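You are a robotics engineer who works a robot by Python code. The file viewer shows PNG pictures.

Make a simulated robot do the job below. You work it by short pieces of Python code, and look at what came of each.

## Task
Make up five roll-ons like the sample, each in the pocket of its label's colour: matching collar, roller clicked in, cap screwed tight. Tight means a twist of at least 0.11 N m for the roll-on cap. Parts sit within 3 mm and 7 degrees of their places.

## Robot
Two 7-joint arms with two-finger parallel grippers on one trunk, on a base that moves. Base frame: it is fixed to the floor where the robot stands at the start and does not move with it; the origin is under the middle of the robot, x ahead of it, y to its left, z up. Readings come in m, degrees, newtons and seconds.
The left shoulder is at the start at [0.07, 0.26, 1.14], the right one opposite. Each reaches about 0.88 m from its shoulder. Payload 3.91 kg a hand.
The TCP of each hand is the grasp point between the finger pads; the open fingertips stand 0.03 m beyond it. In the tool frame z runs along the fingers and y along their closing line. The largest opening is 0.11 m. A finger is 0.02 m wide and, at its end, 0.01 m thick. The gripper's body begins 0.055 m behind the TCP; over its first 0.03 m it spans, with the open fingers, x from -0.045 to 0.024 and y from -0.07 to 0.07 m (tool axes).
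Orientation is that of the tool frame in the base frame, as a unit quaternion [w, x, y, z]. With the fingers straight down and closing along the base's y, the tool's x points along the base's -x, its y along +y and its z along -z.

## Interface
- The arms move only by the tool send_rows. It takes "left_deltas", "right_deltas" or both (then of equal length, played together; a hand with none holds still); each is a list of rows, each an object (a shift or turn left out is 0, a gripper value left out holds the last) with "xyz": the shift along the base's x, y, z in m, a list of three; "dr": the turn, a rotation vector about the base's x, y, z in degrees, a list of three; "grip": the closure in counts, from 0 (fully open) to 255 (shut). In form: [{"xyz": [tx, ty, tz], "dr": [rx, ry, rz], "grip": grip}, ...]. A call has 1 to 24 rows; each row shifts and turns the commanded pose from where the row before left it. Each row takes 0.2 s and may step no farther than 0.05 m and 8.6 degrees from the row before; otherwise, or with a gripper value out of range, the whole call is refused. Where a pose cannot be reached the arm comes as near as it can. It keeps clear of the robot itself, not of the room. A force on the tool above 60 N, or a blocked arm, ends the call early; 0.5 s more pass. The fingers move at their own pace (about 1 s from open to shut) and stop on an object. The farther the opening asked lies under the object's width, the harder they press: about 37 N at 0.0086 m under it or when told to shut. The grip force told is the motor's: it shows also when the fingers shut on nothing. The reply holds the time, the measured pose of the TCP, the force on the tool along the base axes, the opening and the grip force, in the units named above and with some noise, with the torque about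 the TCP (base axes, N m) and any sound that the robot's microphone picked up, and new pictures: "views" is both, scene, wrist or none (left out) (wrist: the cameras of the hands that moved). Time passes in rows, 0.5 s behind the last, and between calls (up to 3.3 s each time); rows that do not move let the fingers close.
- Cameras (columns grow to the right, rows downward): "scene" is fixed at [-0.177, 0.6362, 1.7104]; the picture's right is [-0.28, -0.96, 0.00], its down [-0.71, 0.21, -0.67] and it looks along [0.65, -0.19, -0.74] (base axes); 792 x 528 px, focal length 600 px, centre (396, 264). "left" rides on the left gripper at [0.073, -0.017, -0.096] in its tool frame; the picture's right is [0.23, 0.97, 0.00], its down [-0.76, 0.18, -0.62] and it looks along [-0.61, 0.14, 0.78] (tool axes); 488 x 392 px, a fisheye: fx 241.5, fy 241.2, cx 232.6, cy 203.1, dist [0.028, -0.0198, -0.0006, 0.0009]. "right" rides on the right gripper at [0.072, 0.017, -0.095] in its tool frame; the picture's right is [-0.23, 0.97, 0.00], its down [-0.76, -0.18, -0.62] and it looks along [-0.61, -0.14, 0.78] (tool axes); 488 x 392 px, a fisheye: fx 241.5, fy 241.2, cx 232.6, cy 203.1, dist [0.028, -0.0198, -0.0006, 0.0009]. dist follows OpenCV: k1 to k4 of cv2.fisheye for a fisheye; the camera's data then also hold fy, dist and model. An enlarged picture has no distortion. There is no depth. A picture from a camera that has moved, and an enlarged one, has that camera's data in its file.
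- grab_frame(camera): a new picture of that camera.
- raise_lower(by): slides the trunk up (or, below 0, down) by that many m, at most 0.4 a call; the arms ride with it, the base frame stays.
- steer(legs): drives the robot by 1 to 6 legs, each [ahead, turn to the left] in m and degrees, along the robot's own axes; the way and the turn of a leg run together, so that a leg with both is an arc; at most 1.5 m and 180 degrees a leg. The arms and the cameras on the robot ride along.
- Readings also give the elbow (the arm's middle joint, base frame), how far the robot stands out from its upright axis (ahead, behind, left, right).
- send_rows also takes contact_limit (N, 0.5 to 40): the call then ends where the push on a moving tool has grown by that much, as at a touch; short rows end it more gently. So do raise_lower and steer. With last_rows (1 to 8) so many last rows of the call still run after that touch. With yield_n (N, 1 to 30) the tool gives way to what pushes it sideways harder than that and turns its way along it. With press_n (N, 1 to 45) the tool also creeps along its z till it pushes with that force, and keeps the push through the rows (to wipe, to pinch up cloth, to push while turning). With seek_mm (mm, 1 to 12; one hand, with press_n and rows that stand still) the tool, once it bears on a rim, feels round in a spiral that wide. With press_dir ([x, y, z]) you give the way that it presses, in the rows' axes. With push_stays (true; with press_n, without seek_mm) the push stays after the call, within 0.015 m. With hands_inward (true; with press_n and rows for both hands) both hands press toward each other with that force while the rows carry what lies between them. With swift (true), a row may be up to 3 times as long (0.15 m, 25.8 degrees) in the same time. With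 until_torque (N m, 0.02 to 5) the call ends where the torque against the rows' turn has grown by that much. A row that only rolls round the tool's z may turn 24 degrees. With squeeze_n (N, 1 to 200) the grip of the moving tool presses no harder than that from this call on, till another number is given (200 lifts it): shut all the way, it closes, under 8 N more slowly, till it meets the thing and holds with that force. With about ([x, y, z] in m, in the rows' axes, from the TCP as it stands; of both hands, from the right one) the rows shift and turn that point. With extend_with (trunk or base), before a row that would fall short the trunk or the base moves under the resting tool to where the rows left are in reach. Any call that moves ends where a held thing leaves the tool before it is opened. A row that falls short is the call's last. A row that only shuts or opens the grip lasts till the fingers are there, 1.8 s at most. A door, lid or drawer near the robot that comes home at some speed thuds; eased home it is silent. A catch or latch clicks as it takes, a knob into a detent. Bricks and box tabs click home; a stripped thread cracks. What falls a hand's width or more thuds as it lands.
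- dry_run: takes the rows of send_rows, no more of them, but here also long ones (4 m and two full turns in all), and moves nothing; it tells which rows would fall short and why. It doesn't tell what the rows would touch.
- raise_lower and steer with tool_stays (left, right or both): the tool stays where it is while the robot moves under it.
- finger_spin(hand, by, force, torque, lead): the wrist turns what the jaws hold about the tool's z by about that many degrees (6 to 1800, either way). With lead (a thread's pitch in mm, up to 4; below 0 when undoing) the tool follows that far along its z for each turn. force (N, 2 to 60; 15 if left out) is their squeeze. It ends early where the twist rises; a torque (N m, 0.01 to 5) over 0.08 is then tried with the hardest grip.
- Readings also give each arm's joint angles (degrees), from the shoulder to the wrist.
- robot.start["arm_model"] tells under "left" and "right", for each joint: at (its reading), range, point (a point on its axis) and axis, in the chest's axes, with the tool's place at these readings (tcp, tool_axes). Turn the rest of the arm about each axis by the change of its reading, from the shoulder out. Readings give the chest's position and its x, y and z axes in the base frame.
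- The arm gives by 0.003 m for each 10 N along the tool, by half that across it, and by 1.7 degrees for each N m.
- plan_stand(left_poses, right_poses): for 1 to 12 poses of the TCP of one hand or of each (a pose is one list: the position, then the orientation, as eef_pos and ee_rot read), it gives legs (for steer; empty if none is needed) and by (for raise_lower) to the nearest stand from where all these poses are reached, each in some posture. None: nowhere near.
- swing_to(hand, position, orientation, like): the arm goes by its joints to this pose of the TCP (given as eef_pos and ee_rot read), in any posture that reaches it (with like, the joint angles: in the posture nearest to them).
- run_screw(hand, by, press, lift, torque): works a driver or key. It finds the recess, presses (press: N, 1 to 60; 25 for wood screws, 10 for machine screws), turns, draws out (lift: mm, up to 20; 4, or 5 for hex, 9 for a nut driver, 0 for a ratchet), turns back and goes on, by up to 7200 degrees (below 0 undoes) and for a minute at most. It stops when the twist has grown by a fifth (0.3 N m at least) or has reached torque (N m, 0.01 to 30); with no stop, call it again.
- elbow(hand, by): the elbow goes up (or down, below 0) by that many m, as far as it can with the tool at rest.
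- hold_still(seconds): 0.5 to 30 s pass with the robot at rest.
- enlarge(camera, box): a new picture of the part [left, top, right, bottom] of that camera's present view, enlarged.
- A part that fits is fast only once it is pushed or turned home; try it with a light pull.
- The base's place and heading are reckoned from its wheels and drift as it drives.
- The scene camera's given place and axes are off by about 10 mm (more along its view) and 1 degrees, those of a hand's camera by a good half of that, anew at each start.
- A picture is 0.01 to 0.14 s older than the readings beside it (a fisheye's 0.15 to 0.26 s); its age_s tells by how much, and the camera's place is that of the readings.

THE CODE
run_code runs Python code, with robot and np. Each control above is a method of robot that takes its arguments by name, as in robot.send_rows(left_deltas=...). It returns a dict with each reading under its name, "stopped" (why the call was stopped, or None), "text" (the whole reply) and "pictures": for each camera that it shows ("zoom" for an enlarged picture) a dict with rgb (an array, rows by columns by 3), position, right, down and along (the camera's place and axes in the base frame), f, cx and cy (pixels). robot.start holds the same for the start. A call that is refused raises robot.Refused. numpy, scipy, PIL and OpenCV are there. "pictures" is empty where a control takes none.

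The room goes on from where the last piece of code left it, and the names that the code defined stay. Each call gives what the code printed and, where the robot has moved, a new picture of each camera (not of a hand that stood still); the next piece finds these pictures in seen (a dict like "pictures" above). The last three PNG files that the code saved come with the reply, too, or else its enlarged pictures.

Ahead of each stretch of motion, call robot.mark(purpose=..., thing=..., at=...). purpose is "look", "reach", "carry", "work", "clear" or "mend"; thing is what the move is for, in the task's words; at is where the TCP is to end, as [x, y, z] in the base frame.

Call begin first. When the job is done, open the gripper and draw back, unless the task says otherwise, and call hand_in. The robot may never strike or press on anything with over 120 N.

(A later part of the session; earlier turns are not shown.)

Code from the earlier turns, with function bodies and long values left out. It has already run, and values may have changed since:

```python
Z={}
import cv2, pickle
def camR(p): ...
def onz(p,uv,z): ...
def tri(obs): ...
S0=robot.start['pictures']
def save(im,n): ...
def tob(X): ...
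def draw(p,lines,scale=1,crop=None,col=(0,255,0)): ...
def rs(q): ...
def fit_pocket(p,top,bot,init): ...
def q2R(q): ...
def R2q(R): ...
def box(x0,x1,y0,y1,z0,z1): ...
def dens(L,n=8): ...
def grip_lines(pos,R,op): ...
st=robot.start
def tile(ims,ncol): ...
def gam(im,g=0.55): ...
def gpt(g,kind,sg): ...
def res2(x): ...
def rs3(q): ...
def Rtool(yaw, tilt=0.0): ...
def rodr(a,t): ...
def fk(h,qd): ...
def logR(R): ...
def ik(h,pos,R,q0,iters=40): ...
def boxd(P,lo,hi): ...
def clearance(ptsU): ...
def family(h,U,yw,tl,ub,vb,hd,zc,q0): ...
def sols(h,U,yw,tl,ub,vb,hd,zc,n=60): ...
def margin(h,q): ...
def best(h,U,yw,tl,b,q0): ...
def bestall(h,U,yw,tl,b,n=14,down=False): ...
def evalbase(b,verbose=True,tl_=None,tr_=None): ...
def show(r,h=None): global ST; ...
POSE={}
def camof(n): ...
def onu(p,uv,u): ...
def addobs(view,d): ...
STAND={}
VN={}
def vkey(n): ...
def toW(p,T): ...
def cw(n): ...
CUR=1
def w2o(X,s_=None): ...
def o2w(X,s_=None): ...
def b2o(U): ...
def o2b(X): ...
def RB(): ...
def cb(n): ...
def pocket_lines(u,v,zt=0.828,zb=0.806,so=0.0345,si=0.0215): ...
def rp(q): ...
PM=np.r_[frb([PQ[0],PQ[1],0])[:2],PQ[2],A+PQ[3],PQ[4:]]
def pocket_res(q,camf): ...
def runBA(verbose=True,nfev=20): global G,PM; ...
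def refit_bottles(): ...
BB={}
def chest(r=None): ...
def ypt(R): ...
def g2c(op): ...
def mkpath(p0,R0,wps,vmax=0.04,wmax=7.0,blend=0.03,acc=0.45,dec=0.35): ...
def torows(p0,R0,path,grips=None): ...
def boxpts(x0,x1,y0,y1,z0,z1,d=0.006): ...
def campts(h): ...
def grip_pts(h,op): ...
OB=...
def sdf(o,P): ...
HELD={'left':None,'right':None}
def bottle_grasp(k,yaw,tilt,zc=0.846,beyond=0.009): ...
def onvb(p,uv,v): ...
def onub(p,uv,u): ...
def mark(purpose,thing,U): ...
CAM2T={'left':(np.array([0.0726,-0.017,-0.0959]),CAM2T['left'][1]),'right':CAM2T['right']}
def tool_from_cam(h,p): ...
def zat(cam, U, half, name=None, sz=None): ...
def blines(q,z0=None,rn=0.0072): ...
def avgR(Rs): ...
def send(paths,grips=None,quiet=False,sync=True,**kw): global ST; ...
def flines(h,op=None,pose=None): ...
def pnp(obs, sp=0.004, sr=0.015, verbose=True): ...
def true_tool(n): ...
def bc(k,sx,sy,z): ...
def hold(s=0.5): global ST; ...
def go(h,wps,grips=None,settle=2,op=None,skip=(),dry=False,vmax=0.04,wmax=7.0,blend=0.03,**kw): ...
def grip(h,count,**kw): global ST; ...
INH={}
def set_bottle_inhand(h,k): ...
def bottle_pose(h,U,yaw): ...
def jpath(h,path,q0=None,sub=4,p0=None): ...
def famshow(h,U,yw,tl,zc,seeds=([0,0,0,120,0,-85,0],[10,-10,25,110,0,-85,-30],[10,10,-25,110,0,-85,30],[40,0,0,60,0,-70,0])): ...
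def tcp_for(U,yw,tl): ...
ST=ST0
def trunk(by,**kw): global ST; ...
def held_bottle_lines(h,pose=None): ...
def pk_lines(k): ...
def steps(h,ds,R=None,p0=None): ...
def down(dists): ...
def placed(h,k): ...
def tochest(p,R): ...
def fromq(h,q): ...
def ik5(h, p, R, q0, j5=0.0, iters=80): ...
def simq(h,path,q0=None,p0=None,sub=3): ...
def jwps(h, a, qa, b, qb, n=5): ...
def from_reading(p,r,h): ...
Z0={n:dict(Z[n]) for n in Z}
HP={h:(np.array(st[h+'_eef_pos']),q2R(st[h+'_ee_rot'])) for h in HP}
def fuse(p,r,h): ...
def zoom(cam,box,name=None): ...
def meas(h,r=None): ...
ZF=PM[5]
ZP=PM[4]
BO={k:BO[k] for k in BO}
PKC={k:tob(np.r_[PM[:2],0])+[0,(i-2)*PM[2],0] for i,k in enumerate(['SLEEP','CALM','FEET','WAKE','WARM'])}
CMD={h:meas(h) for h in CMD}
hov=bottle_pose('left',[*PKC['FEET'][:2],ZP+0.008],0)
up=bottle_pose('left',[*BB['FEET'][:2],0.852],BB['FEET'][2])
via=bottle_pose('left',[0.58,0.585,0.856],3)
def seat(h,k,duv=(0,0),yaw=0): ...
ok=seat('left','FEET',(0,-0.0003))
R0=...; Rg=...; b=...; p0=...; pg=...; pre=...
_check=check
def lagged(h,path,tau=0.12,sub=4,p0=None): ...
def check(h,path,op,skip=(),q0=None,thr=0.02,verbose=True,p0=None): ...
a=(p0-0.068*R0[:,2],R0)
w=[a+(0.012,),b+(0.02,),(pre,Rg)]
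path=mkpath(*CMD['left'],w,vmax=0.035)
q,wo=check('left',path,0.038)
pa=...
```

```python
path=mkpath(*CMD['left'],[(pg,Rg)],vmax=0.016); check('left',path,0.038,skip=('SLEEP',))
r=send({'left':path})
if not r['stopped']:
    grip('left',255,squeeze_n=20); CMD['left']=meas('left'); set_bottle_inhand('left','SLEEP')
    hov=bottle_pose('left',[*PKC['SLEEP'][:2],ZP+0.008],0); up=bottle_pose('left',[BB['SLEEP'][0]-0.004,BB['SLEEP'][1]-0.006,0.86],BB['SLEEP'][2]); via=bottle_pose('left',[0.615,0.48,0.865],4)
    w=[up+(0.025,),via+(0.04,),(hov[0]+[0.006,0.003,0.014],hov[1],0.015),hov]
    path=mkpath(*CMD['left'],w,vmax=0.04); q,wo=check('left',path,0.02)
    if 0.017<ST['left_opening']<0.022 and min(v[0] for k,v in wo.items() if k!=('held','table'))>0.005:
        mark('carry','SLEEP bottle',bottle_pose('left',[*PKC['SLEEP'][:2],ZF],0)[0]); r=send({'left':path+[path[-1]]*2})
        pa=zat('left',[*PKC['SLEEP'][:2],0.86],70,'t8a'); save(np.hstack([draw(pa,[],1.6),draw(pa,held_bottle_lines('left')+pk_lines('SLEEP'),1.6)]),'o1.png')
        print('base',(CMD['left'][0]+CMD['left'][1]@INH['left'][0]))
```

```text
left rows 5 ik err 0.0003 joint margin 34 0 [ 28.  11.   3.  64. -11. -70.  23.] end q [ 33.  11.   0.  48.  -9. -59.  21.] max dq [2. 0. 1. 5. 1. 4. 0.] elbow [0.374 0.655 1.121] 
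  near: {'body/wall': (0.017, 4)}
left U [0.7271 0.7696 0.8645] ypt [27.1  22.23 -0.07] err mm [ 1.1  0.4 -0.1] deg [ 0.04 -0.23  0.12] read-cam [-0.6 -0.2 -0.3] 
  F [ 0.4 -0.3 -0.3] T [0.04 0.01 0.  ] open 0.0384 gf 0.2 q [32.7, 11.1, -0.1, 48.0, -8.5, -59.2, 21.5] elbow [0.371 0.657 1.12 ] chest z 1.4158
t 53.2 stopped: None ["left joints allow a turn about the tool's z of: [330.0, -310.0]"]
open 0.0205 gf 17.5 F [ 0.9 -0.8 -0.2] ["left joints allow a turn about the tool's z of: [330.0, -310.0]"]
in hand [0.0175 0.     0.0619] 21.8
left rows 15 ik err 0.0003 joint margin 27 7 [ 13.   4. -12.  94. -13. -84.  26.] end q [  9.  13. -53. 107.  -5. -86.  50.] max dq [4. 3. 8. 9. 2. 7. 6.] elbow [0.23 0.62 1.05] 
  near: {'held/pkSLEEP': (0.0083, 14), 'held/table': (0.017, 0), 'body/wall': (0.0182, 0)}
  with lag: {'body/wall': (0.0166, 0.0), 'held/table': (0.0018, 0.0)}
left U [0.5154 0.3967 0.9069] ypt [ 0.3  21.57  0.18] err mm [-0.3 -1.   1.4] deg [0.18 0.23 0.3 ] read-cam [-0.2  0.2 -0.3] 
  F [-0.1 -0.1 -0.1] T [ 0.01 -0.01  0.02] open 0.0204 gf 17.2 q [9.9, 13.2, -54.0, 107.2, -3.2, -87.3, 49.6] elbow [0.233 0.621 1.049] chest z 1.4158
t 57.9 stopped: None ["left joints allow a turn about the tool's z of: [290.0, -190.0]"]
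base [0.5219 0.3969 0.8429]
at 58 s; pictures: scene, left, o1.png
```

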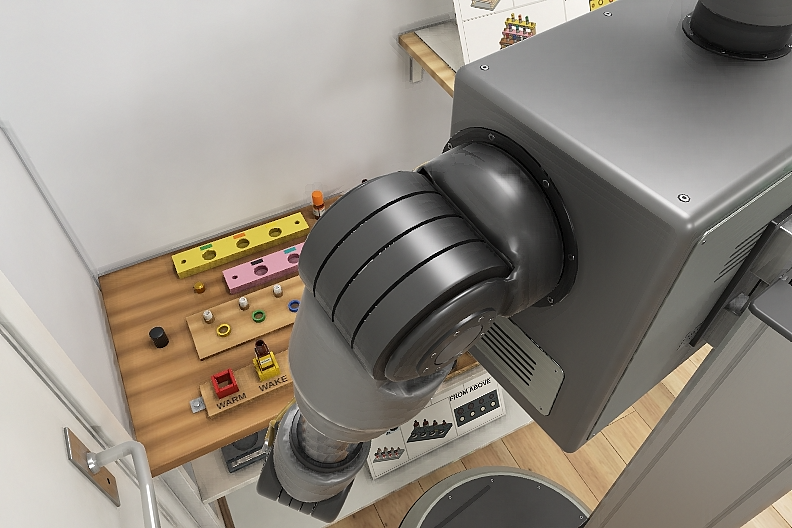

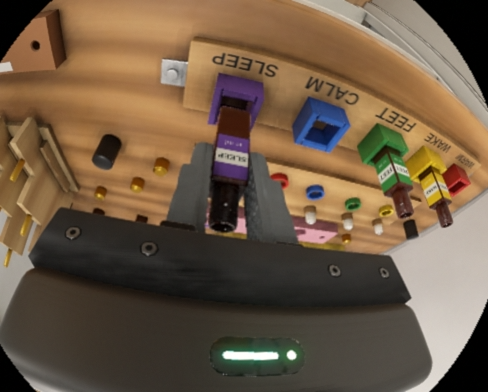

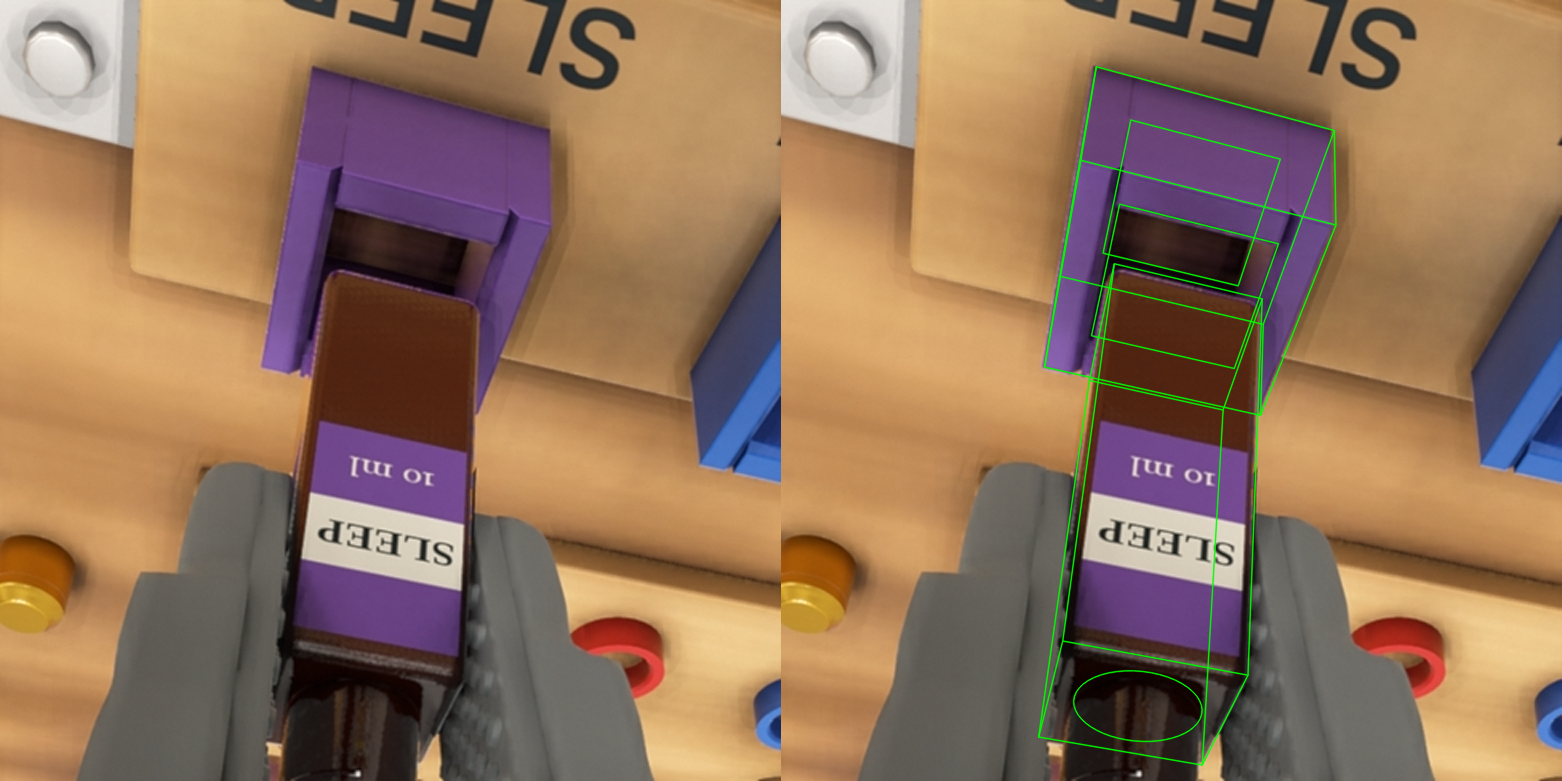

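```python
ok=seat('left','SLEEP',(0,0.0))
placed('left','SLEEP')
for nm,uv in (('lemon',(658,305)),('patch',(452,139))):
    P=onz(cb('bc'),uv,0.865); print(nm,P); OB[nm]=('c',P[:2],0.012,0.866)
for nm,uv in (('lemon',(100,307)),('patch',(125,346)),('white',(72,272)),('lav',(58,189)),('berg',(41,227))):
    P=onz(cb('m3'),uv,0.865); print(nm,P)
    if nm in ('white','lav','berg'): OB[nm]=('c',P[:2],0.012,0.866)
P=onz(cb('s1f'),(40,432),0.865); print('orange',P,onz(cb('r2'),(366,331),0.865))
OB['orange']=('c',onz(cb('r2'),(366,331),0.865)[:2],0.012,0.866)
for uv in [(576,54),(597,48),(735,178),(460,296),(479,272)]: print('channel',onz(cb('m1'),uv,0.826))
X,e=tri([(cb('m1'),(479,272)),(cb('m3'),(329,190))]); print(X,e)
X,e=tri([(cb('m1'),(597,48)),(cb('m3'),(212,336))]); print(X,e)
for k in ('CALM','WARM'): OB[k]=('c',BB[k][:2],0.0141,0.883)
class Sim:
    def __init__(s,dz=0,poses=None,qs=None): s.dz=dz; s.poses=poses or {}; s.qs=qs or {}
    def __enter__(s):
        global ST
        s.ST=ST; s.CMD=dict(CMD); s.HELD=dict(HELD); s.INH=dict(INH); s.OB=dict(OB); ST=dict(ST); ST['chest position']=(np.array(ST['chest position'])+[0,0,s.dz]).tolist()
        for h in CMD: CMD[h]=(CMD[h][0]+[0,0,s.dz],CMD[h][1])
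        return s
    def run(s,h,wps,op,skip=(),**kw):
        path=mkpath(*CMD[h],wps,**kw); q,w=check(h,path,op,skip); ST[h+'_joint angles']=q.tolist(); CMD[h]=path[-1]; return path
    def trunk(s,dz):
        ST['chest position']=(np.array(ST['chest position'])+[0,0,dz]).tolist()
        for h in CMD: CMD[h]=(CMD[h][0]+[0,0,dz],CMD[h][1])
    def __exit__(s,*a):
        global ST
        ST=s.ST; CMD.update(s.CMD); HELD.update(s.HELD); INH.clear(); INH.update(s.INH); OB.clear(); OB.update(s.OB)
p0,R0=CMD['left']
pgW,RgW=bottle_grasp('WARM',BB['WARM'][2],26,zc=0.846,beyond=0.010); preW=pgW-0.053*RgW[:,2]
pgC,RgC=bottle_grasp('CALM',BB['CALM'][2]-90,28,zc=0.846,beyond=0.010); preC=pgC-0.053*RgC[:,2]
with Sim() as S:
    S.run('left',[(p0-0.068*R0[:,2],R0,0.015),(preW+[-0.03,0.008,0.135],RgW)],0.038)
    S.run('right',[(np.array([0.62,-0.10,1.075]),Rtool(-40,28))],0.038)
    S.trunk(-0.10)
    S.run('left',[(preW,RgW)],0.038); S.run('left',[(pgW,RgW)],0.038,('WARM',),vmax=0.016)
    set_bottle_inhand('left','WARM')
    hov=bottle_pose('left',[*PKC['WARM'][:2],ZP+0.008],0); up=bottle_pose('left',[BB['WARM'][0]-0.008,BB['WARM'][1],0.865],BB['WARM'][2]); via=bottle_pose('left',[0.62,0.66,0.87],0)
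    S.run('left',[up+(0.025,),via+(0.04,),(hov[0]+[0.006,0.0,0.014],hov[1],0.015),hov],0.02)
    S.run('left',[bottle_pose('left',[*PKC['WARM'][:2],ZF],0)],0.02,('pkWARM','pkboard'),vmax=0.01)
    S.run('right',[(preC+[-0.015,0.02,0.015],RgC),(preC,RgC)],0.038); S.run('right',[(pgC,RgC)],0.036,('CALM',),vmax=0.016)
```

```text
left U [0.515  0.3972 0.8962] ypt [-0.16 21.81  0.09] err mm [-0.7 -0.4 23.1] deg [ 0.09 -0.01 -0.16] read-cam [-0.1  0.5 -0.6] 
  F [1.  0.2 0.3] T [0.02 0.03 0.04] open 0.0204 gf 17.3 q [10.0, 13.9, -54.8, 105.7, -3.0, -84.7, 49.9] elbow [0.232 0.624 1.051] chest z 1.4158
t 59.3 stopped: stopped in row 5 (left hand): the force on the tool changed by as much as was asked; the commanded pose now lies on the row's line, as far along as the tool got ["left joints allow a turn about the tool's z of: [360.0, -210.0]", "stopped in row 5 (left hand): the force on the tool changed by as much as was asked; the commanded pose now lies on the row's line, as far along as the tool got"]
base [0.5218 0.3973 0.8323]
lemon [ 0.693 -0.32   0.865]
patch [ 0.7727 -0.3199  0.865 ]
lemon [ 0.687  -0.3144  0.865 ]
patch [ 0.7734 -0.3179  0.865 ]
white [ 0.6144 -0.3186  0.865 ]
lav [ 0.4945 -0.268   0.865 ]
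berg [ 0.5338 -0.3175  0.865 ]
orange [0.8327 0.3904 0.865 ] [0.8374 0.3959 0.865 ]
channel [ 0.8432 -0.1876  0.826 ]
channel [ 0.842  -0.2083  0.826 ]
channel [ 0.6574 -0.2042  0.826 ]
channel [0.6449 0.0599 0.826 ]
channel [0.6597 0.0334 0.826 ]
[0.6509 0.0412 0.8369] [0.0, 0.0]
[ 0.829  -0.1944  0.8409] [0.0015, 0.0015]
left rows 11 ik err 0.0001 joint margin 7 10 [ 33. -16. -28.  76.  -9. -86.  16.] end q [ 33. -16. -28.  76.  -9. -86.  16.] max dq [4. 5. 4. 7. 1. 6. 7.] elbow [0.399 0.465 1.131] 
  near: {'finger/neckSLEEP': (0.0101, 0), 'finger/inSLEEP': (0.0107, 0)}
  with lag: {'finger/inSLEEP': (0.0076, 0.0)}
right rows 12 ik err 0.0001 joint margin 3 11 [   0.   23.    6.  129.    9. -112.   39.] end q [   0.   23.    6.  129.    9. -112.   39.] max dq [1. 1. 3. 2. 1. 1. 4.] elbow [ 0.304 -0.114  1.07 ] 
  near: {}
left rows 3 ik err 0.0002 joint margin 6 2 [ 38. -17. -28.  61.  -8. -76.  15.] end q [ 38. -17. -28.  61.  -8. -76.  15.] max dq [2. 0. 0. 7. 1. 5. 0.] elbow [0.419 0.462 1.05 ] 
  near: {'finger/WARM': (0.0095, 2)}
left rows 5 ik err 0.0002 joint margin 4 4 [ 43. -19. -29.  42.  -6. -62.  15.] end q [ 43. -19. -29.  42.  -6. -62.  15.] max dq [1. 1. 0. 6. 1. 4. 0.] elbow [0.441 0.451 1.076] 
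  near: {}
in hand [0.0201 0.     0.0612] 26.0
left rows 17 ik err 0.0001 joint margin 2 16 [  10.  -21.   41.  123.  -11. -101.  -43.] end q [  10.  -21.   41.  123.  -11. -101.  -43.] max dq [4. 3. 7. 9. 2. 7. 9.] elbow [0.268 0.445 0.965] 
  near: {'held/pkWARM': (0.0083, 16), 'held/table': (0.0172, 0)}
  with lag: {'held/table': (0.0018, 0.0)}
left rows 5 ik err 0.0000 joint margin 1 4 [  9. -22.  42. 119. -11. -96. -44.] end q [  9. -22.  42. 119. -11. -96. -44.] max dq [0. 0. 0. 1. 0. 2. 0.] elbow [0.26  0.439 0.965] 
  near: {'held/table': (0.0124, 4)}
right rows 7 ik err 0.0002 joint margin 5 0 [   1.   24.    7.  126.    9. -110.   39.] end q [ 19.  27.  10.  83.  10. -90.  42.] max dq [4. 1. 1. 9. 1. 4. 1.] elbow [ 0.413 -0.121  1.01 ] 
  near: {'j6/ledge': (-0.0259, 4), 'wrist/ledge': (-0.0192, 4), 'body/ledge': (-0.0034, 3), 'finger/CALM': (0.0098, 6)}
  with lag: {'body/ledge': (-0.0085, 3.75), 'wrist/ledge': (-0.0241, 4.75), 'j6/ledge': (-0.0274, 5.0)}
right rows 5 ik err 0.0001 joint margin 26 0 [ 19.  27.  10.  82.  10. -89.  42.] end q [ 21.  26.  11.  71.   9. -80.  42.] max dq [1. 0. 0. 4. 0. 3. 0.] elbow [ 0.424 -0.114  1.012] 
  near: {'j6/ledge': (-0.0015, 0), 'wrist/ledge': (0.005, 0), 'finger/patch': (0.0199, 4)}
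  with lag: {'wrist/ledge': (-0.0007, 0.0), 'j6/ledge': (-0.0071, 0.0)}
at 59 s; pictures: scene, left
```

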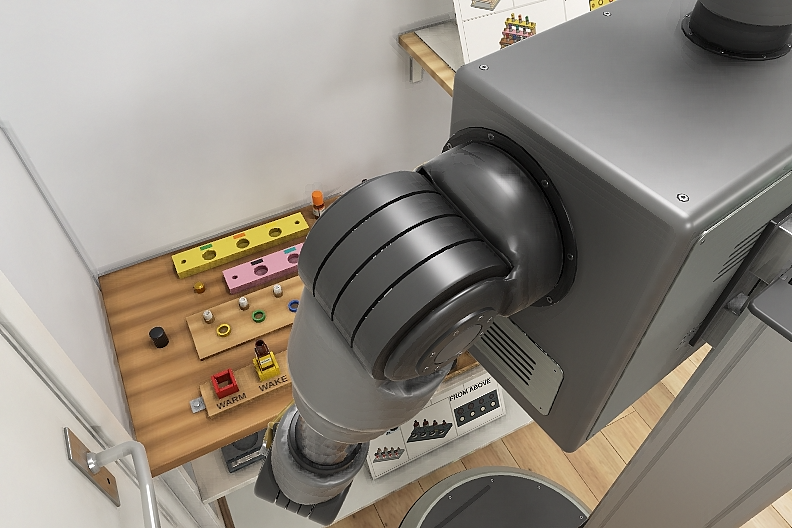

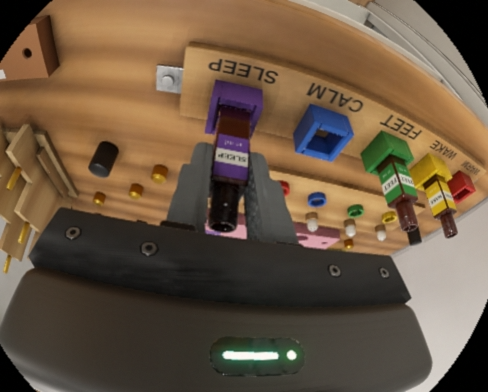

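```python
print(INH['left'],ST['text'])
pa=zat('left',[*PKC['SLEEP'][:2],0.845],45,'t8b'); save(np.hstack([gam(draw(pa,[],1.6),0.7),draw(pa,held_bottle_lines('left')+pk_lines('SLEEP'),1.6)]),'o1.png')
pb=zat('right',[*PKC['SLEEP'][:2],0.845],25,'t8c'); save(np.hstack([gam(draw(pb,[],1.6),0.7),draw(pb,held_bottle_lines('left')+pk_lines('SLEEP'),1.6)]),'o2.png')
```

```text
(array([0.0175, 0.    , 0.0619]), np.float64(21.8)) t: 59.3
left_eef_pos: [0.4066, 0.4953, 0.8956]
left_ee_rot: [0.188, -0.103, 0.976, 0.021]
left_ft_force: [0.9, 0.4, 0.3]
left_torque: [0.01, 0.03, 0.04]
left_opening: 0.0204
left_grip_force: 17.3
left_joint angles: [10.0, 13.9, -54.8, 105.7, -3.0, -84.7, 49.9]
left_elbow: [0.0826, 0.6572, 1.0508]
right_eef_pos: [0.4985, 0.2669, 1.0301]
right_ee_rot: [0.238, -0.367, 0.899, 0.024]
right_ft_force: [0.6, 0.6, 0.1]
right_torque: [-0.02, -0.02, 0.04]
right_opening: 0.1099
right_grip_force: 0.1
right_joint angles: [-5.0, 10.3, -20.3, 134.9, 0.9, -99.8, -0.6]
right_elbow: [0.2373, 0.0272, 1.0409]
left joints allow a turn about the tool's z of: [360.0, -210.0]
trunk travel left (down, up): [-0.925, 0.015]
robot x, y, heading: [0.0623, 0.2966, 21.7]
stands out: [0.44, 0.284, 0.397, 0.384]
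chest position: [0.0611, 0.2974, 1.4158]
chest axes: [[0.9298, 0.3681, 0.0], [-0.3681, 0.9298, 0.0001], [0.0, -0.0001, 1.0]]
stopped in row 5 (left hand): the force on the tool changed by as much as was asked; the commanded pose now lies on the row's line, as far along as the tool got
at 59 s; pictures: o1.png, o2.png
```

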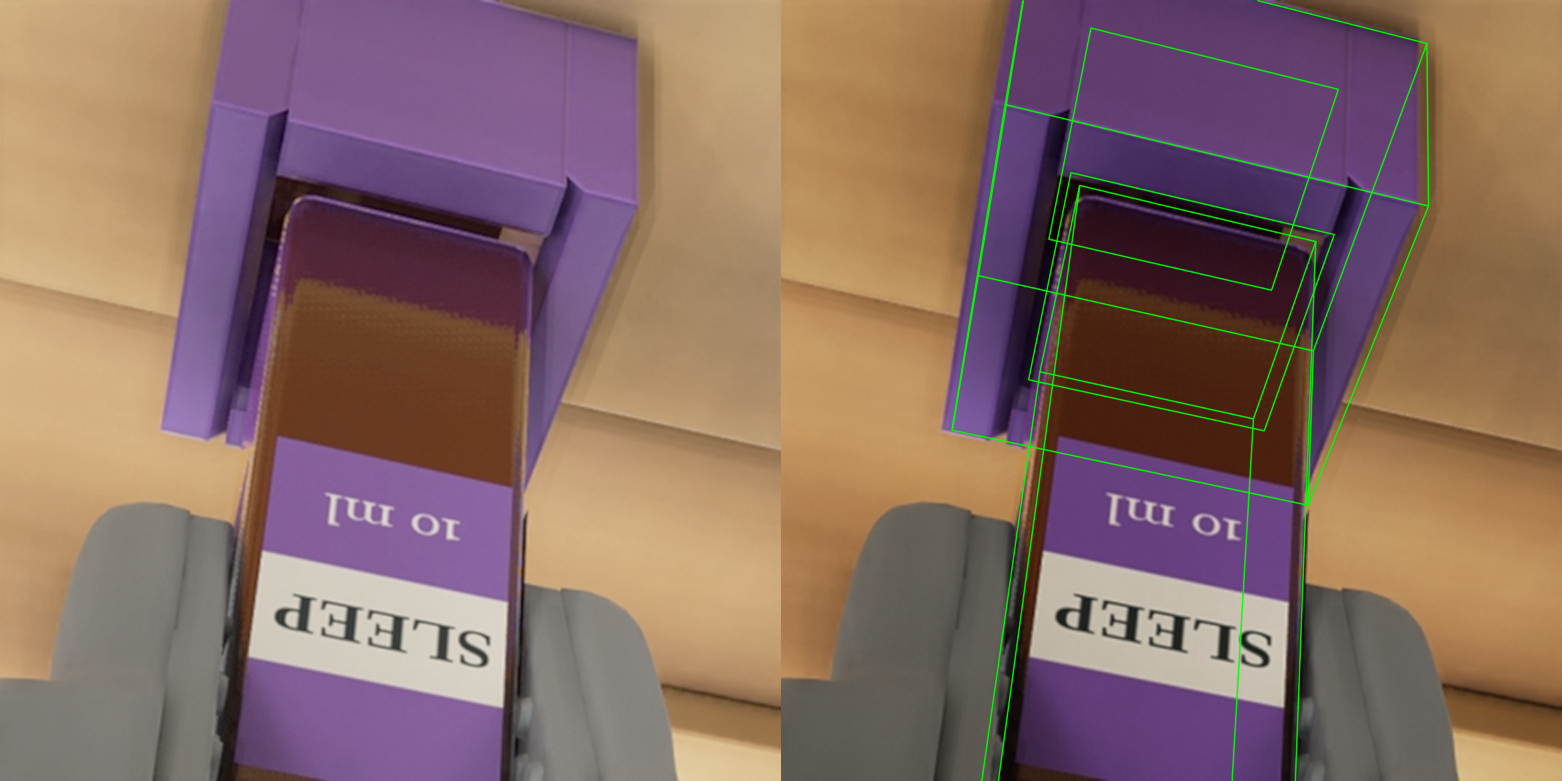

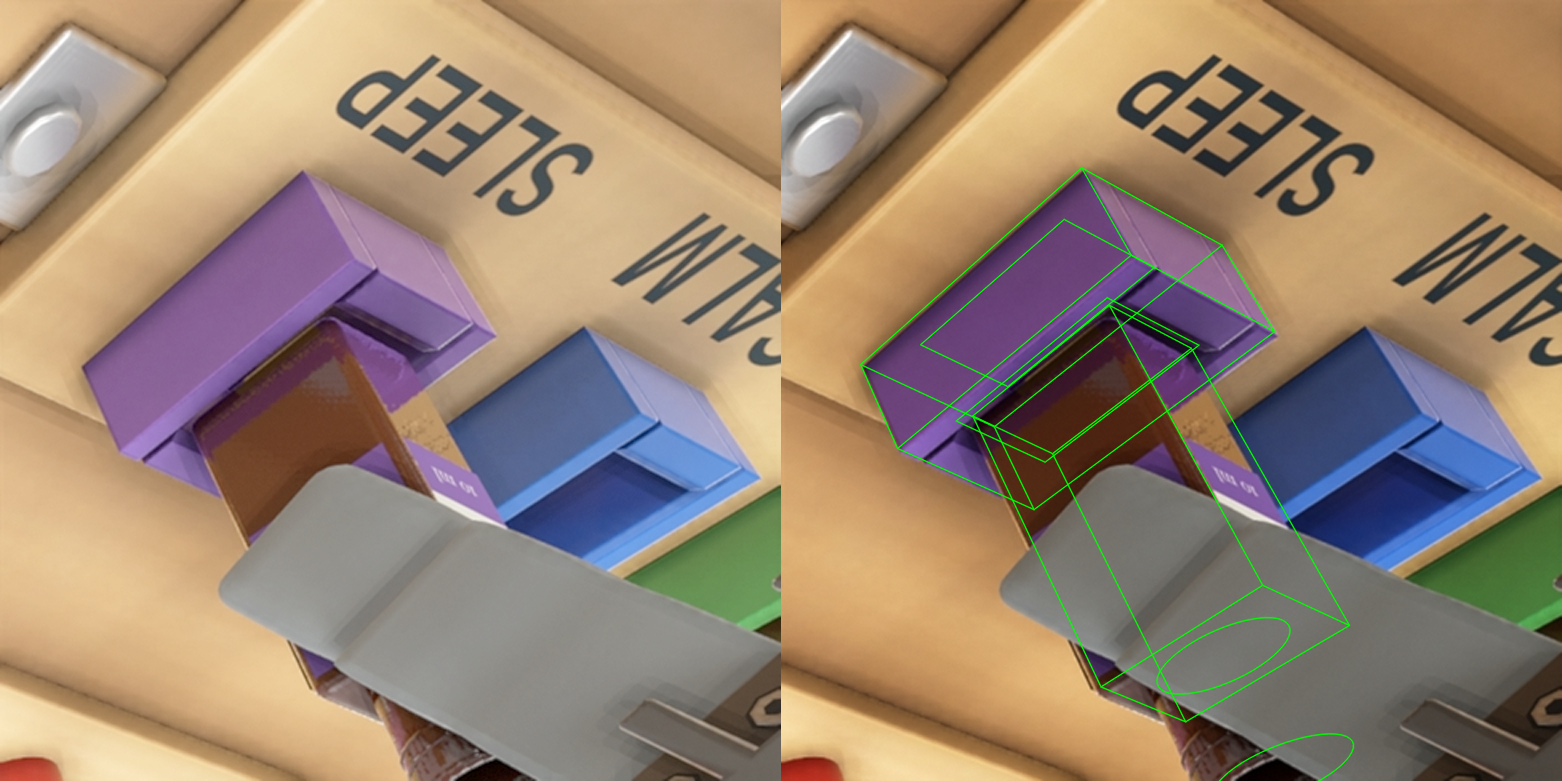

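```python
p,R=CMD['left']; base=p+R@INH['left'][0]; left=base[2]-ZF
path=steps('left',[[-0.0009,-0.0005,0]]+down([0.002,0.003,0.004,0.004,left-0.0165,0.0015]+[0.001]*5),R=Rtool(0,INH['left'][1]))
r=send({'left':path},contact_limit=5)
print('base',CMD['left'][0]+CMD['left'][1]@INH['left'][0])
```

```text
left U [0.5149 0.3977 0.877 ] ypt [-0.23 22.07 -0.01] err mm [0.8 1.  3.9] deg [-0.01 -0.27 -0.23] read-cam [-0.8 -0.2 -0.5] 
  F [ 0.7 -0.   0.4] T [0.   0.01 0.  ] open 0.0204 gf 17.7 q [10.6, 14.6, -57.1, 102.5, -2.0, -81.2, 51.1] elbow [0.237 0.63  1.05 ] chest z 1.4158
t 62.3 stopped: stopped in row 12 (left hand): the force on the tool changed by as much as was asked; the commanded pose now lies on the row's line, as far along as the tool got ["left joints allow a turn about the tool's z of: [360.0, -160.0]", "stopped in row 12 (left hand): the force on the tool changed by as much as was asked; the commanded pose now lies on the row's line, as far along as the tool got"]
base [0.5219 0.3977 0.8131]
at 62 s; pictures: scene, left
```

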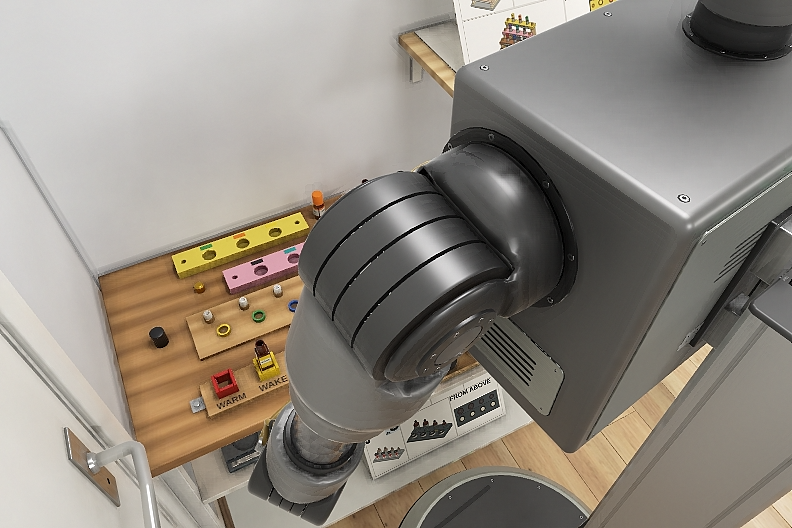

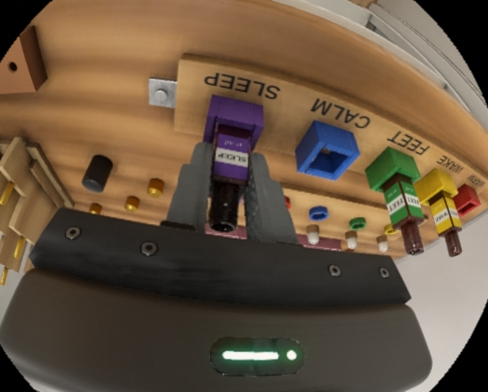

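```python
OB['plate']=('b',[0.63,-0.215,0.79],[0.855,0.075,0.822]); OB['chanR']=('b',[0.645,-0.205,0.79],[0.835,-0.17,0.841]); OB['chanL']=('b',[0.635,0.035,0.79],[0.835,0.066,0.841])
OB['patch']=('c',np.array([0.773,-0.319]),0.012,0.866); OB['lemon']=('c',np.array([0.691,-0.318]),0.012,0.866)
p0,R0=CMD['left']
pgW,RgW=bottle_grasp('WARM',BB['WARM'][2],23,zc=0.846,beyond=0.010); preW=pgW-0.053*RgW[:,2]
pgC,RgC=bottle_grasp('CALM',BB['CALM'][2]-90,36,zc=0.851,beyond=0.012); dC=np.array([RgC[0,2],RgC[1,2],0]); dC/=np.linalg.norm(dC); preC=pgC-0.042*dC+[0,0,0.018]
for pyaw in (90,0):
  with Sim() as S:
    print('=====',pyaw)
    S.run('left',[(p0-0.068*R0[:,2],R0,0.015),(preW+[-0.03,0.008,0.135],RgW)],0.038)
    S.run('right',[(np.array([0.60,-0.06,1.03]),Rtool(-25,36))],0.038)
    S.trunk(-0.11)
    if pyaw==90:
        S.run('left',[(preW,RgW)],0.038); S.run('left',[(pgW,RgW)],0.038,('WARM',),vmax=0.016)
        set_bottle_inhand('left','WARM')
        hov=bottle_pose('left',[*PKC['WARM'][:2],ZP+0.008],0); up=bottle_pose('left',[BB['WARM'][0]-0.008,BB['WARM'][1],0.865],BB['WARM'][2]); via=bottle_pose('left',[0.62,0.66,0.865],0)
        S.run('left',[up+(0.025,),via+(0.04,),(hov[0]+[0.006,0.0,0.014],hov[1],0.015),hov],0.02)
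        S.run('left',[bottle_pose('left',[*PKC['WARM'][:2],ZF],0)],0.02,('pkWARM','pkboard'),vmax=0.01)
    S.run('right',[(preC-0.04*dC+[0,0,0.02],RgC),(preC,RgC)],0.036); S.run('right',[(pgC,RgC)],0.036,('CALM',),vmax=0.016)
    set_bottle_inhand('right','CALM'); yC=BB['CALM'][2]-90
    hov=bottle_pose('right',[*PKC['CALM'][:2],ZP+0.008],pyaw)
    w=[bottle_pose('right',[*(BB['CALM'][:2]-0.005*dC[:2]),0.853],yC)+(0.015,),bottle_pose('right',[0.68,-0.08,0.856],-35)+(0.04,),bottle_pose('right',[0.53,0.06,0.875],min(pyaw,10))+(0.05,),bottle_pose('right',[0.50,0.30,0.915],pyaw*0.7)+(0.04,),bottle_pose('right',[*PKC['CALM'][:2],0.915],pyaw)+(0.02,),hov]
    S.run('right',w,0.02); S.run('right',[bottle_pose('right',[*PKC['CALM'][:2],ZF],pyaw)],0.02,('pkCALM','pkboard'),vmax=0.01)
```

```text
===== 90
left rows 11 ik err 0.0002 joint margin 6 10 [ 35. -17. -26.  73. -10. -88.  15.] end q [ 35. -17. -26.  73. -10. -88.  15.] max dq [5. 6. 5. 7. 1. 6. 7.] elbow [0.409 0.459 1.14 ] 
  near: {'finger/inSLEEP': (0.0079, 0), 'finger/neckSLEEP': (0.0104, 0)}
  with lag: {'finger/pkSLEEP': (0.0137, 0.0)}
right rows 10 ik err 0.0002 joint margin 8 3 [ -9.  18. -12. 136.  -0. -95.  20.] end q [-12.  26.  -0. 132.   0. -92.  46.] max dq [1. 2. 3. 1. 0. 1. 6.] elbow [ 0.235 -0.138  1.076] 
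  near: {}
left rows 3 ik err 0.0002 joint margin 4 2 [ 40. -19. -26.  59.  -9. -79.  15.] end q [ 40. -19. -26.  59.  -9. -79.  15.] max dq [2. 1. 0. 6. 1. 4. 0.] elbow [0.43  0.454 1.053] 
  near: {'finger/WARM': (0.0091, 2)}
left rows 5 ik err 0.0002 joint margin 3 4 [ 45. -20. -27.  41.  -7. -66.  14.] end q [ 45. -20. -27.  41.  -7. -66.  14.] max dq [1. 1. 0. 5. 1. 4. 0.] elbow [0.449 0.446 1.078] 
  near: {}
in hand [0.0179 0.     0.0622] 23.0
left rows 17 ik err 0.0002 joint margin 3 0 [ 44. -20. -27.  45.  -7. -70.  15.] end q [  10.  -17.   35.  124.  -10. -106.  -38.] max dq [4. 3. 6. 9. 1. 7. 7.] elbow [0.262 0.469 0.948] 
  near: {'held/pkWARM': (0.0083, 16), 'held/table': (0.0172, 0)}
  with lag: {'held/table': (0.0018, 0.0)}
left rows 5 ik err 0.0000 joint margin 6 4 [   8.  -17.   36.  120.  -10. -100.  -39.] end q [   8.  -17.   36.  120.  -10. -100.  -39.] max dq [1. 0. 0. 1. 0. 2. 0.] elbow [0.251 0.463 0.946] 
  near: {'held/table': (0.0124, 4)}
right rows 8 ik err 0.0002 joint margin 15 0 [-10.  26.   0. 129.   0. -92.  48.] end q [ 13.  33.  -1.  88.   3. -86.  63.] max dq [5. 2. 1. 8. 1. 4. 4.] elbow [ 0.384 -0.153  1.003] 
  near: {'j6/ledge': (0.0108, 5), 'finger/chanR': (0.0144, 7), 'finger/CALM': (0.0182, 7)}
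right rows 5 ik err 0.0001 joint margin 30 0 [ 14.  33.  -1.  86.   2. -85.  62.] end q [ 17.  33.   1.  77.   1. -78.  61.] max dq [1. 0. 1. 3. 1. 2. 1.] elbow [ 0.403 -0.151  1.011] 
  near: {'finger/chanR': (0.0157, 0), 'finger/patch': (0.0176, 4)}
  with lag: {'finger/chanR': (0.0145, 0.0)}
in hand [0.0299 0.     0.0591] 36.0
right rows 29 ik err 0.0239 joint margin 1 12 [-15. -14.  15. 143.   4. -90. -19.] end q [  14.  -22.  -42.   96.   83. -104. -115.] max dq [ 7. 27. 16.  9. 21.  5. 33.] elbow [0.324 0.208 0.978] 
  near: {'j6/ledge': (-0.0076, 2), 'wrist/ledge': (0.0043, 2), 'held/pkCALM': (0.0083, 28), 'held/chanR': (0.0131, 3), 'held/table': (0.0177, 0)}
  with lag: {'held/table': (0.0019, 0.0), 'held/chanR': (0.0115, 3.5)}
right rows 5 ik err 0.0357 joint margin 1 0 [  14.  -22.  -42.   96.   83. -104. -115.] end q [  12.  -22.  -41.   95.   83. -102. -118.] max dq [1. 0. 0. 0. 0. 0. 1.] elbow [0.315 0.205 0.975] 
  near: {'held/table': (0.0124, 4), 'body/neckSLEEP': (0.013, 4)}
===== 0
left rows 11 ik err 0.0002 joint margin 6 10 [ 35. -17. -26.  73. -10. -88.  15.] end q [ 35. -17. -26.  73. -10. -88.  15.] max dq [5. 6. 5. 7. 1. 6. 7.] elbow [0.409 0.459 1.14 ] 
  near: {'finger/inSLEEP': (0.0079, 0), 'finger/neckSLEEP': (0.0104, 0)}
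  with lag: {'finger/pkSLEEP': (0.0137, 0.0)}
right rows 10 ik err 0.0002 joint margin 8 3 [ -9.  18. -12. 136.  -0. -95.  20.] end q [-12.  26.  -0. 132.   0. -92.  46.] max dq [1. 2. 3. 1. 0. 1. 6.] elbow [ 0.235 -0.138  1.076] 
  near: {}
right rows 8 ik err 0.0002 joint margin 15 0 [-10.  26.   0. 129.   0. -92.  48.] end q [ 13.  33.  -1.  88.   3. -86.  63.] max dq [5. 2. 1. 8. 1. 4. 4.] elbow [ 0.384 -0.153  1.003] 
  near: {'j6/ledge': (0.0108, 5), 'finger/chanR': (0.0144, 7), 'finger/CALM': (0.0182, 7)}
right rows 5 ik err 0.0001 joint margin 30 0 [ 14.  33.  -1.  86.   2. -85.  62.] end q [ 17.  33.   1.  77.   1. -78.  61.] max dq [1. 0. 1. 3. 1. 2. 1.] elbow [ 0.403 -0.151  1.011] 
  near: {'finger/chanR': (0.0157, 0), 'finger/patch': (0.0176, 4)}
  with lag: {'finger/chanR': (0.0145, 0.0)}
in hand [0.0299 0.     0.0591] 36.0
right rows 26 ik err 0.0683 joint margin 1 11 [ -3.  45. -37. 143.  -0. -94.  67.] end q [  37.  -10.  -85.   92.    0. -108.   92.] max dq [50. 24. 73. 10. 85.  8. 20.] elbow [0.451 0.166 1.015] 
  near: {'j6/ledge': (-0.0076, 2), 'upper/ledge': (-0.0054, 15), 'wrist/ledge': (0.0043, 2), 'held/pkCALM': (0.0083, 25), 'fore/ledge': (0.0096, 15), 'held/chanR': (0.0131, 3), 'held/table': (0.0178, 0)}
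  with lag: {'held/table': (0.0019, 0.0), 'held/chanR': (0.0116, 3.5)}
right rows 5 ik err 0.0000 joint margin 7 0 [  37.  -10.  -85.   92.    0. -108.   93.] end q [  36.  -10.  -87.   88.    1. -104.   95.] max dq [0. 0. 1. 1. 0. 1. 1.] elbow [0.448 0.163 1.011] 
  near: {'held/table': (0.0124, 4)}
at 62 s; pictures: none, as the robot has not moved
```

```python
pgC,RgC=bottle_grasp('CALM',BB['CALM'][2]-90,38,zc=0.851,beyond=0.012); preC=pgC-0.042*dC+[0,0,0.016]
yC=BB['CALM'][2]-90
def calm_carry(pyaw=0):
    hov=bottle_pose('right',[*PKC['CALM'][:2],ZP+0.008],pyaw)
    return [bottle_pose('right',[*(BB['CALM'][:2]-0.008*dC[:2]),0.851],yC)+(0.015,),bottle_pose('right',[0.70,-0.14,0.853],-32)+(0.03,),bottle_pose('right',[0.625,-0.02,0.885],-7)+(0.04,),bottle_pose('right',[0.61,0.16,0.897],19)+(0.05,),
       bottle_pose('right',[0.595,0.33,0.885],30)+(0.05,),bottle_pose('right',[0.57,0.465,0.865],10)+(0.03,),(hov[0]+[0.005,0,0.012],hov[1],0.015),hov]
for dz in (-0.11,-0.08,-0.14):
  with Sim() as S:
    print('=====',dz)
    S.run('right',[(np.array([0.62,-0.09,1.04]),Rtool(-30,38))],0.038)
    S.trunk(dz)
    S.run('right',[(preC-0.05*dC+[0,0,0.012],RgC),(preC,RgC)],0.036); S.run('right',[(pgC,RgC)],0.036,('CALM',),vmax=0.016)
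    set_bottle_inhand('right','CALM')
    if dz==-0.11: jpath('right',mkpath(*CMD['right'],calm_carry()))
    S.run('right',calm_carry(),0.02); S.run('right',[bottle_pose('right',[*PKC['CALM'][:2],ZF],0)],0.02,('pkCALM','pkboard'),vmax=0.01)
```

```text
===== -0.11
right rows 11 ik err 0.0002 joint margin 8 2 [ -7.  16. -15. 136.   0. -97.  13.] end q [-10.  28.   1. 129.   1. -92.  49.] max dq [1. 2. 3. 2. 1. 1. 5.] elbow [ 0.252 -0.15   1.082] 
  near: {}
right rows 7 ik err 0.0003 joint margin 18 0 [ -8.  30.   0. 126.   1. -92.  53.] end q [ 13.  35.  -4.  88.   1. -85.  68.] max dq [5. 3. 3. 8. 1. 4. 7.] elbow [ 0.382 -0.164  1.009] 
  near: {'finger/chanR': (0.013, 6), 'finger/CALM': (0.0181, 6)}
right rows 5 ik err 0.0001 joint margin 31 0 [ 13.  35.  -4.  86.   1. -84.  67.] end q [ 17.  35.  -3.  77.  -1. -77.  66.] max dq [1. 0. 1. 3. 1. 2. 1.] elbow [ 0.4   -0.161  1.016] 
  near: {'finger/chanR': (0.015, 0), 'finger/patch': (0.0174, 4)}
  with lag: {'finger/chanR': (0.0131, 0.0)}
in hand [0.0313 0.     0.058 ] 38.0
[ 0.771 -0.252  0.882] [-58.2  38.    0. ] [ 16.  35.  -1.  80.  -1. -80.  65.] 0.0000 [ 0.399 -0.163  1.017]
[ 0.767 -0.245  0.913] [-57.5  38.    0. ] [ 16.  35.   2.  86.  -3. -85.  63.] 0.0001 [ 0.397 -0.163  1.016]
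[ 0.748 -0.218  0.917] [-51.36  38.    -0.  ] [ 11.  33.   5.  95.  -5. -86.  60.] 0.0000 [ 0.373 -0.156  1.   ]
[ 0.728 -0.189  0.917] [-44.61  38.    -0.  ] [  7.  29.   8. 102.  -8. -87.  56.] 0.0000 [ 0.348 -0.144  0.984]
[ 0.708 -0.16   0.918] [-37.87  38.    -0.  ] [  3.  25.  11. 109. -11. -86.  51.] 0.0000 [ 0.324 -0.126  0.969]
[ 0.688 -0.13   0.92 ] [-31.12  38.    -0.  ] [  1.  20.  15. 115. -14. -87.  45.] 0.0000 [ 0.303 -0.097  0.953]
[ 0.667 -0.099  0.928] [-24.38  38.     0.  ] [ -1.  12.  20. 121. -18. -88.  35.] 0.0000 [ 0.286 -0.051  0.937]
[ 0.647 -0.068  0.936] [-17.64  38.     0.  ] [ -1.   2.  25. 127. -18. -89.  21.] 0.0000 [0.275 0.012 0.928]
[ 0.627 -0.036  0.945] [-10.95  38.    -0.  ] [ -0.  -8.  29. 132. -15. -90.   4.] 0.0000 [0.266 0.072 0.929]
[ 0.614 -0.002  0.951] [-4.69 38.   -0.  ] [ -1. -13.  27. 135. -12. -92.  -5.] 0.0002 [0.256 0.105 0.933]
[0.609 0.036 0.954] [ 1.1 38.  -0. ] [ -2. -15.  24. 137. -14. -92.  -7.] 0.0001 [0.247 0.121 0.937]
[0.606 0.074 0.956] [ 6.79 38.   -0.  ] [ -3. -17.  20. 137. -17. -93.  -6.] 0.0001 [0.24  0.132 0.94 ]
[0.603 0.113 0.959] [12.47 38.   -0.  ] [ -4. -18.  15. 137. -21. -93.  -5.] 0.0001 [0.236 0.142 0.943]
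[0.6   0.151 0.96 ] [17.36 38.   -0.  ] [ -4. -18.  11. 136. -27. -94.   0.] 0.0002 [0.234 0.145 0.944]
[0.597 0.189 0.959] [21.02 38.   -0.  ] [ -4. -17.   5. 134. -35. -94.  10.] 0.0000 [0.238 0.138 0.941]
[0.594 0.227 0.957] [23.65 38.    0.  ] [ -2. -13.  -2. 131. -43. -94.  25.] 0.0000 [0.252 0.122 0.937]
[0.59  0.266 0.954] [26.16 38.    0.  ] [  1. -10.  -9. 128. -49. -95.  38.] 0.0000 [0.274 0.109 0.935]
[0.587 0.304 0.951] [27.77 38.   -0.  ] [  6.  -7. -18. 124. -54. -95.  51.] 0.0000 [0.304 0.098 0.936]
[0.582 0.342 0.947] [26.42 38.   -0.  ] [ 12.  -4. -30. 118. -57. -97.  68.] 0.0000 [0.346 0.089 0.944]
[0.575 0.379 0.942] [22.06 38.   -0.  ] [  20.   -3.  -42.  112.  -57. -100.   85.] 0.0000 [0.387 0.098 0.959]
[0.568 0.417 0.937] [16.65 38.   -0.  ] [  26.   -6.  -51.  104.  -55. -103.   98.] 0.0000 [0.414 0.123 0.977]
[0.559 0.452 0.931] [11.13 38.   -0.  ] [  30.  -10.  -59.   96.  -52. -104.  108.] 0.0000 [0.429 0.154 0.996]
[0.537 0.466 0.924] [ 4.81 38.   -0.  ] [  31.  -13.  -63.   91.  -48. -108.  114.] 0.0000 [0.423 0.175 1.001]
[0.517 0.469 0.918] [ 0.33 38.    0.  ] [  30.  -15.  -66.   90.  -46. -112.  119.] 0.0001 [0.413 0.184 1.   ]
[0.511 0.469 0.907] [-0. 38.  0.] [  30.  -14.  -68.   89.  -45. -111.  121.] 0.0000 [0.413 0.182 0.999]
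right rows 25 ik err 0.0003 joint margin 3 23 [  29.  -15.  -66.   90.  -47. -112.  119.] end q [  30.  -14.  -68.   89.  -46. -111.  122.] max dq [ 7. 10. 12.  8.  8.  5. 17.] elbow [0.412 0.183 0.999] 
  near: {'j6/ledge': (-0.0023, 2), 'held/pkCALM': (0.0083, 24), 'wrist/ledge': (0.0108, 2), 'held/chanR': (0.011, 3), 'held/table': (0.0175, 0), 'held/frR1': (0.0177, 12), 'held/pegR0': (0.019, 12), 'held/pegL0': (0.0198, 14)}
  with lag: {'held/table': (0.0018, 0.0), 'held/chanR': (0.0096, 3.5)}
right rows 5 ik err 0.0001 joint margin 5 0 [  30.  -14.  -69.   88.  -46. -110.  122.] end q [  31.  -13.  -73.   85.  -46. -106.  126.] max dq [1. 0. 1. 1. 0. 1. 1.] elbow [0.422 0.179 1.003] 
  near: {'held/table': (0.0124, 4)}
===== -0.08
right rows 11 ik err 0.0002 joint margin 8 2 [ -7.  16. -15. 136.   0. -97.  13.] end q [-10.  28.   1. 129.   1. -92.  49.] max dq [1. 2. 3. 2. 1. 1. 5.] elbow [ 0.252 -0.15   1.082] 
  near: {}
right rows 7 ik err 0.0001 joint margin 18 0 [ -8.  30.   0. 126.   0. -92.  53.] end q [ 13.  35.  -7.  83.   2. -80.  70.] max dq [5. 3. 4. 9. 2. 4. 8.] elbow [ 0.381 -0.162  1.038] 
  near: {'finger/chanR': (0.013, 6), 'finger/CALM': (0.0181, 6), 'j6/ledge': (0.0197, 3)}
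  with lag: {'j6/ledge': (0.0185, 4.75)}
right rows 5 ik err 0.0001 joint margin 36 0 [ 13.  35.  -7.  82.   1. -79.  70.] end q [ 17.  35.  -6.  72.  -0. -73.  68.] max dq [1. 0. 1. 3. 1. 2. 1.] elbow [ 0.401 -0.159  1.046] 
  near: {'finger/chanR': (0.015, 0), 'finger/patch': (0.0174, 4)}
  with lag: {'finger/chanR': (0.0131, 0.0)}
in hand [0.0313 0.     0.058 ] 38.0
right rows 25 ik err 0.0003 joint margin 1 10 [ -1. -22.  34. 133. -28. -86.  -4.] end q [  32.  -13.  -73.   85.  -45. -106.  126.] max dq [ 8. 16. 13.  8.  9.  5. 20.] elbow [0.423 0.178 1.033] 
  near: {'j6/ledge': (-0.0029, 2), 'held/pkCALM': (0.0083, 24), 'wrist/ledge': (0.0108, 2), 'held/chanR': (0.011, 3), 'held/table': (0.0175, 0), 'held/frR1': (0.0177, 12), 'held/pegR0': (0.019, 12), 'held/pegL0': (0.0198, 14)}
  with lag: {'held/table': (0.0018, 0.0), 'held/chanR': (0.0096, 3.5)}
right rows 5 ik err 0.0001 joint margin 10 0 [  32.  -13.  -74.   84.  -45. -105.  127.] end q [  34.  -13.  -79.   80.  -44. -101.  130.] max dq [1. 0. 2. 1. 0. 2. 1.] elbow [0.433 0.178 1.038] 
  near: {'held/table': (0.0124, 4)}
===== -0.14
right rows 11 ik err 0.0002 joint margin 8 2 [ -7.  16. -15. 136.   0. -97.  13.] end q [-10.  28.   1. 129.   1. -92.  49.] max dq [1. 2. 3. 2. 1. 1. 5.] elbow [ 0.252 -0.15   1.082] 
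  near: {}
right rows 7 ik err 0.0002 joint margin 18 0 [ -8.  30.   1. 126.   1. -93.  52.] end q [ 14.  35.  -2.  92.   1. -89.  65.] max dq [5. 2. 2. 8. 1. 4. 5.] elbow [ 0.385 -0.164  0.981] 
  near: {'finger/chanR': (0.013, 6), 'body/sampA': (0.0147, 0), 'fore/sampA': (0.0175, 6), 'finger/CALM': (0.0181, 6)}
right rows 5 ik err 0.0001 joint margin 27 0 [ 14.  35.  -1.  90.   1. -88.  64.] end q [ 17.  35.   0.  82.  -0. -82.  63.] max dq [1. 0. 1. 3. 0. 2. 1.] elbow [ 0.401 -0.162  0.987] 
  near: {'fore/sampA': (0.0144, 4), 'finger/chanR': (0.015, 0), 'finger/patch': (0.0174, 4)}
  with lag: {'finger/chanR': (0.0131, 0.0)}
in hand [0.0313 0.     0.058 ] 38.0
right rows 25 ik err 0.0003 joint margin 1 23 [  33.  -13.  -72.   95.  -25. -114.  104.] end q [  33.  -13.  -74.   95.  -25. -113.  105.] max dq [ 7.  7. 11.  8. 19.  5. 18.] elbow [0.431 0.176 0.977] 
  near: {'j6/ledge': (-0.0015, 2), 'held/pkCALM': (0.0083, 24), 'wrist/ledge': (0.0108, 2), 'held/chanR': (0.011, 3), 'held/table': (0.0175, 0), 'held/frR1': (0.0177, 12), 'held/pegR0': (0.019, 12), 'held/pegL0': (0.0198, 14)}
  with lag: {'held/table': (0.0018, 0.0), 'fore/sampA': (0.0151, 0.0), 'held/chanR': (0.0096, 3.5)}
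right rows 5 ik err 0.0000 joint margin 2 0 [  33.  -13.  -74.   94.  -25. -113.  106.] end q [  34.  -12.  -77.   91.  -25. -109.  109.] max dq [0. 0. 1. 1. 0. 1. 1.] elbow [0.434 0.171 0.976] 
  near: {'held/table': (0.0124, 4)}
at 62 s; pictures: none, as the robot has not moved
```

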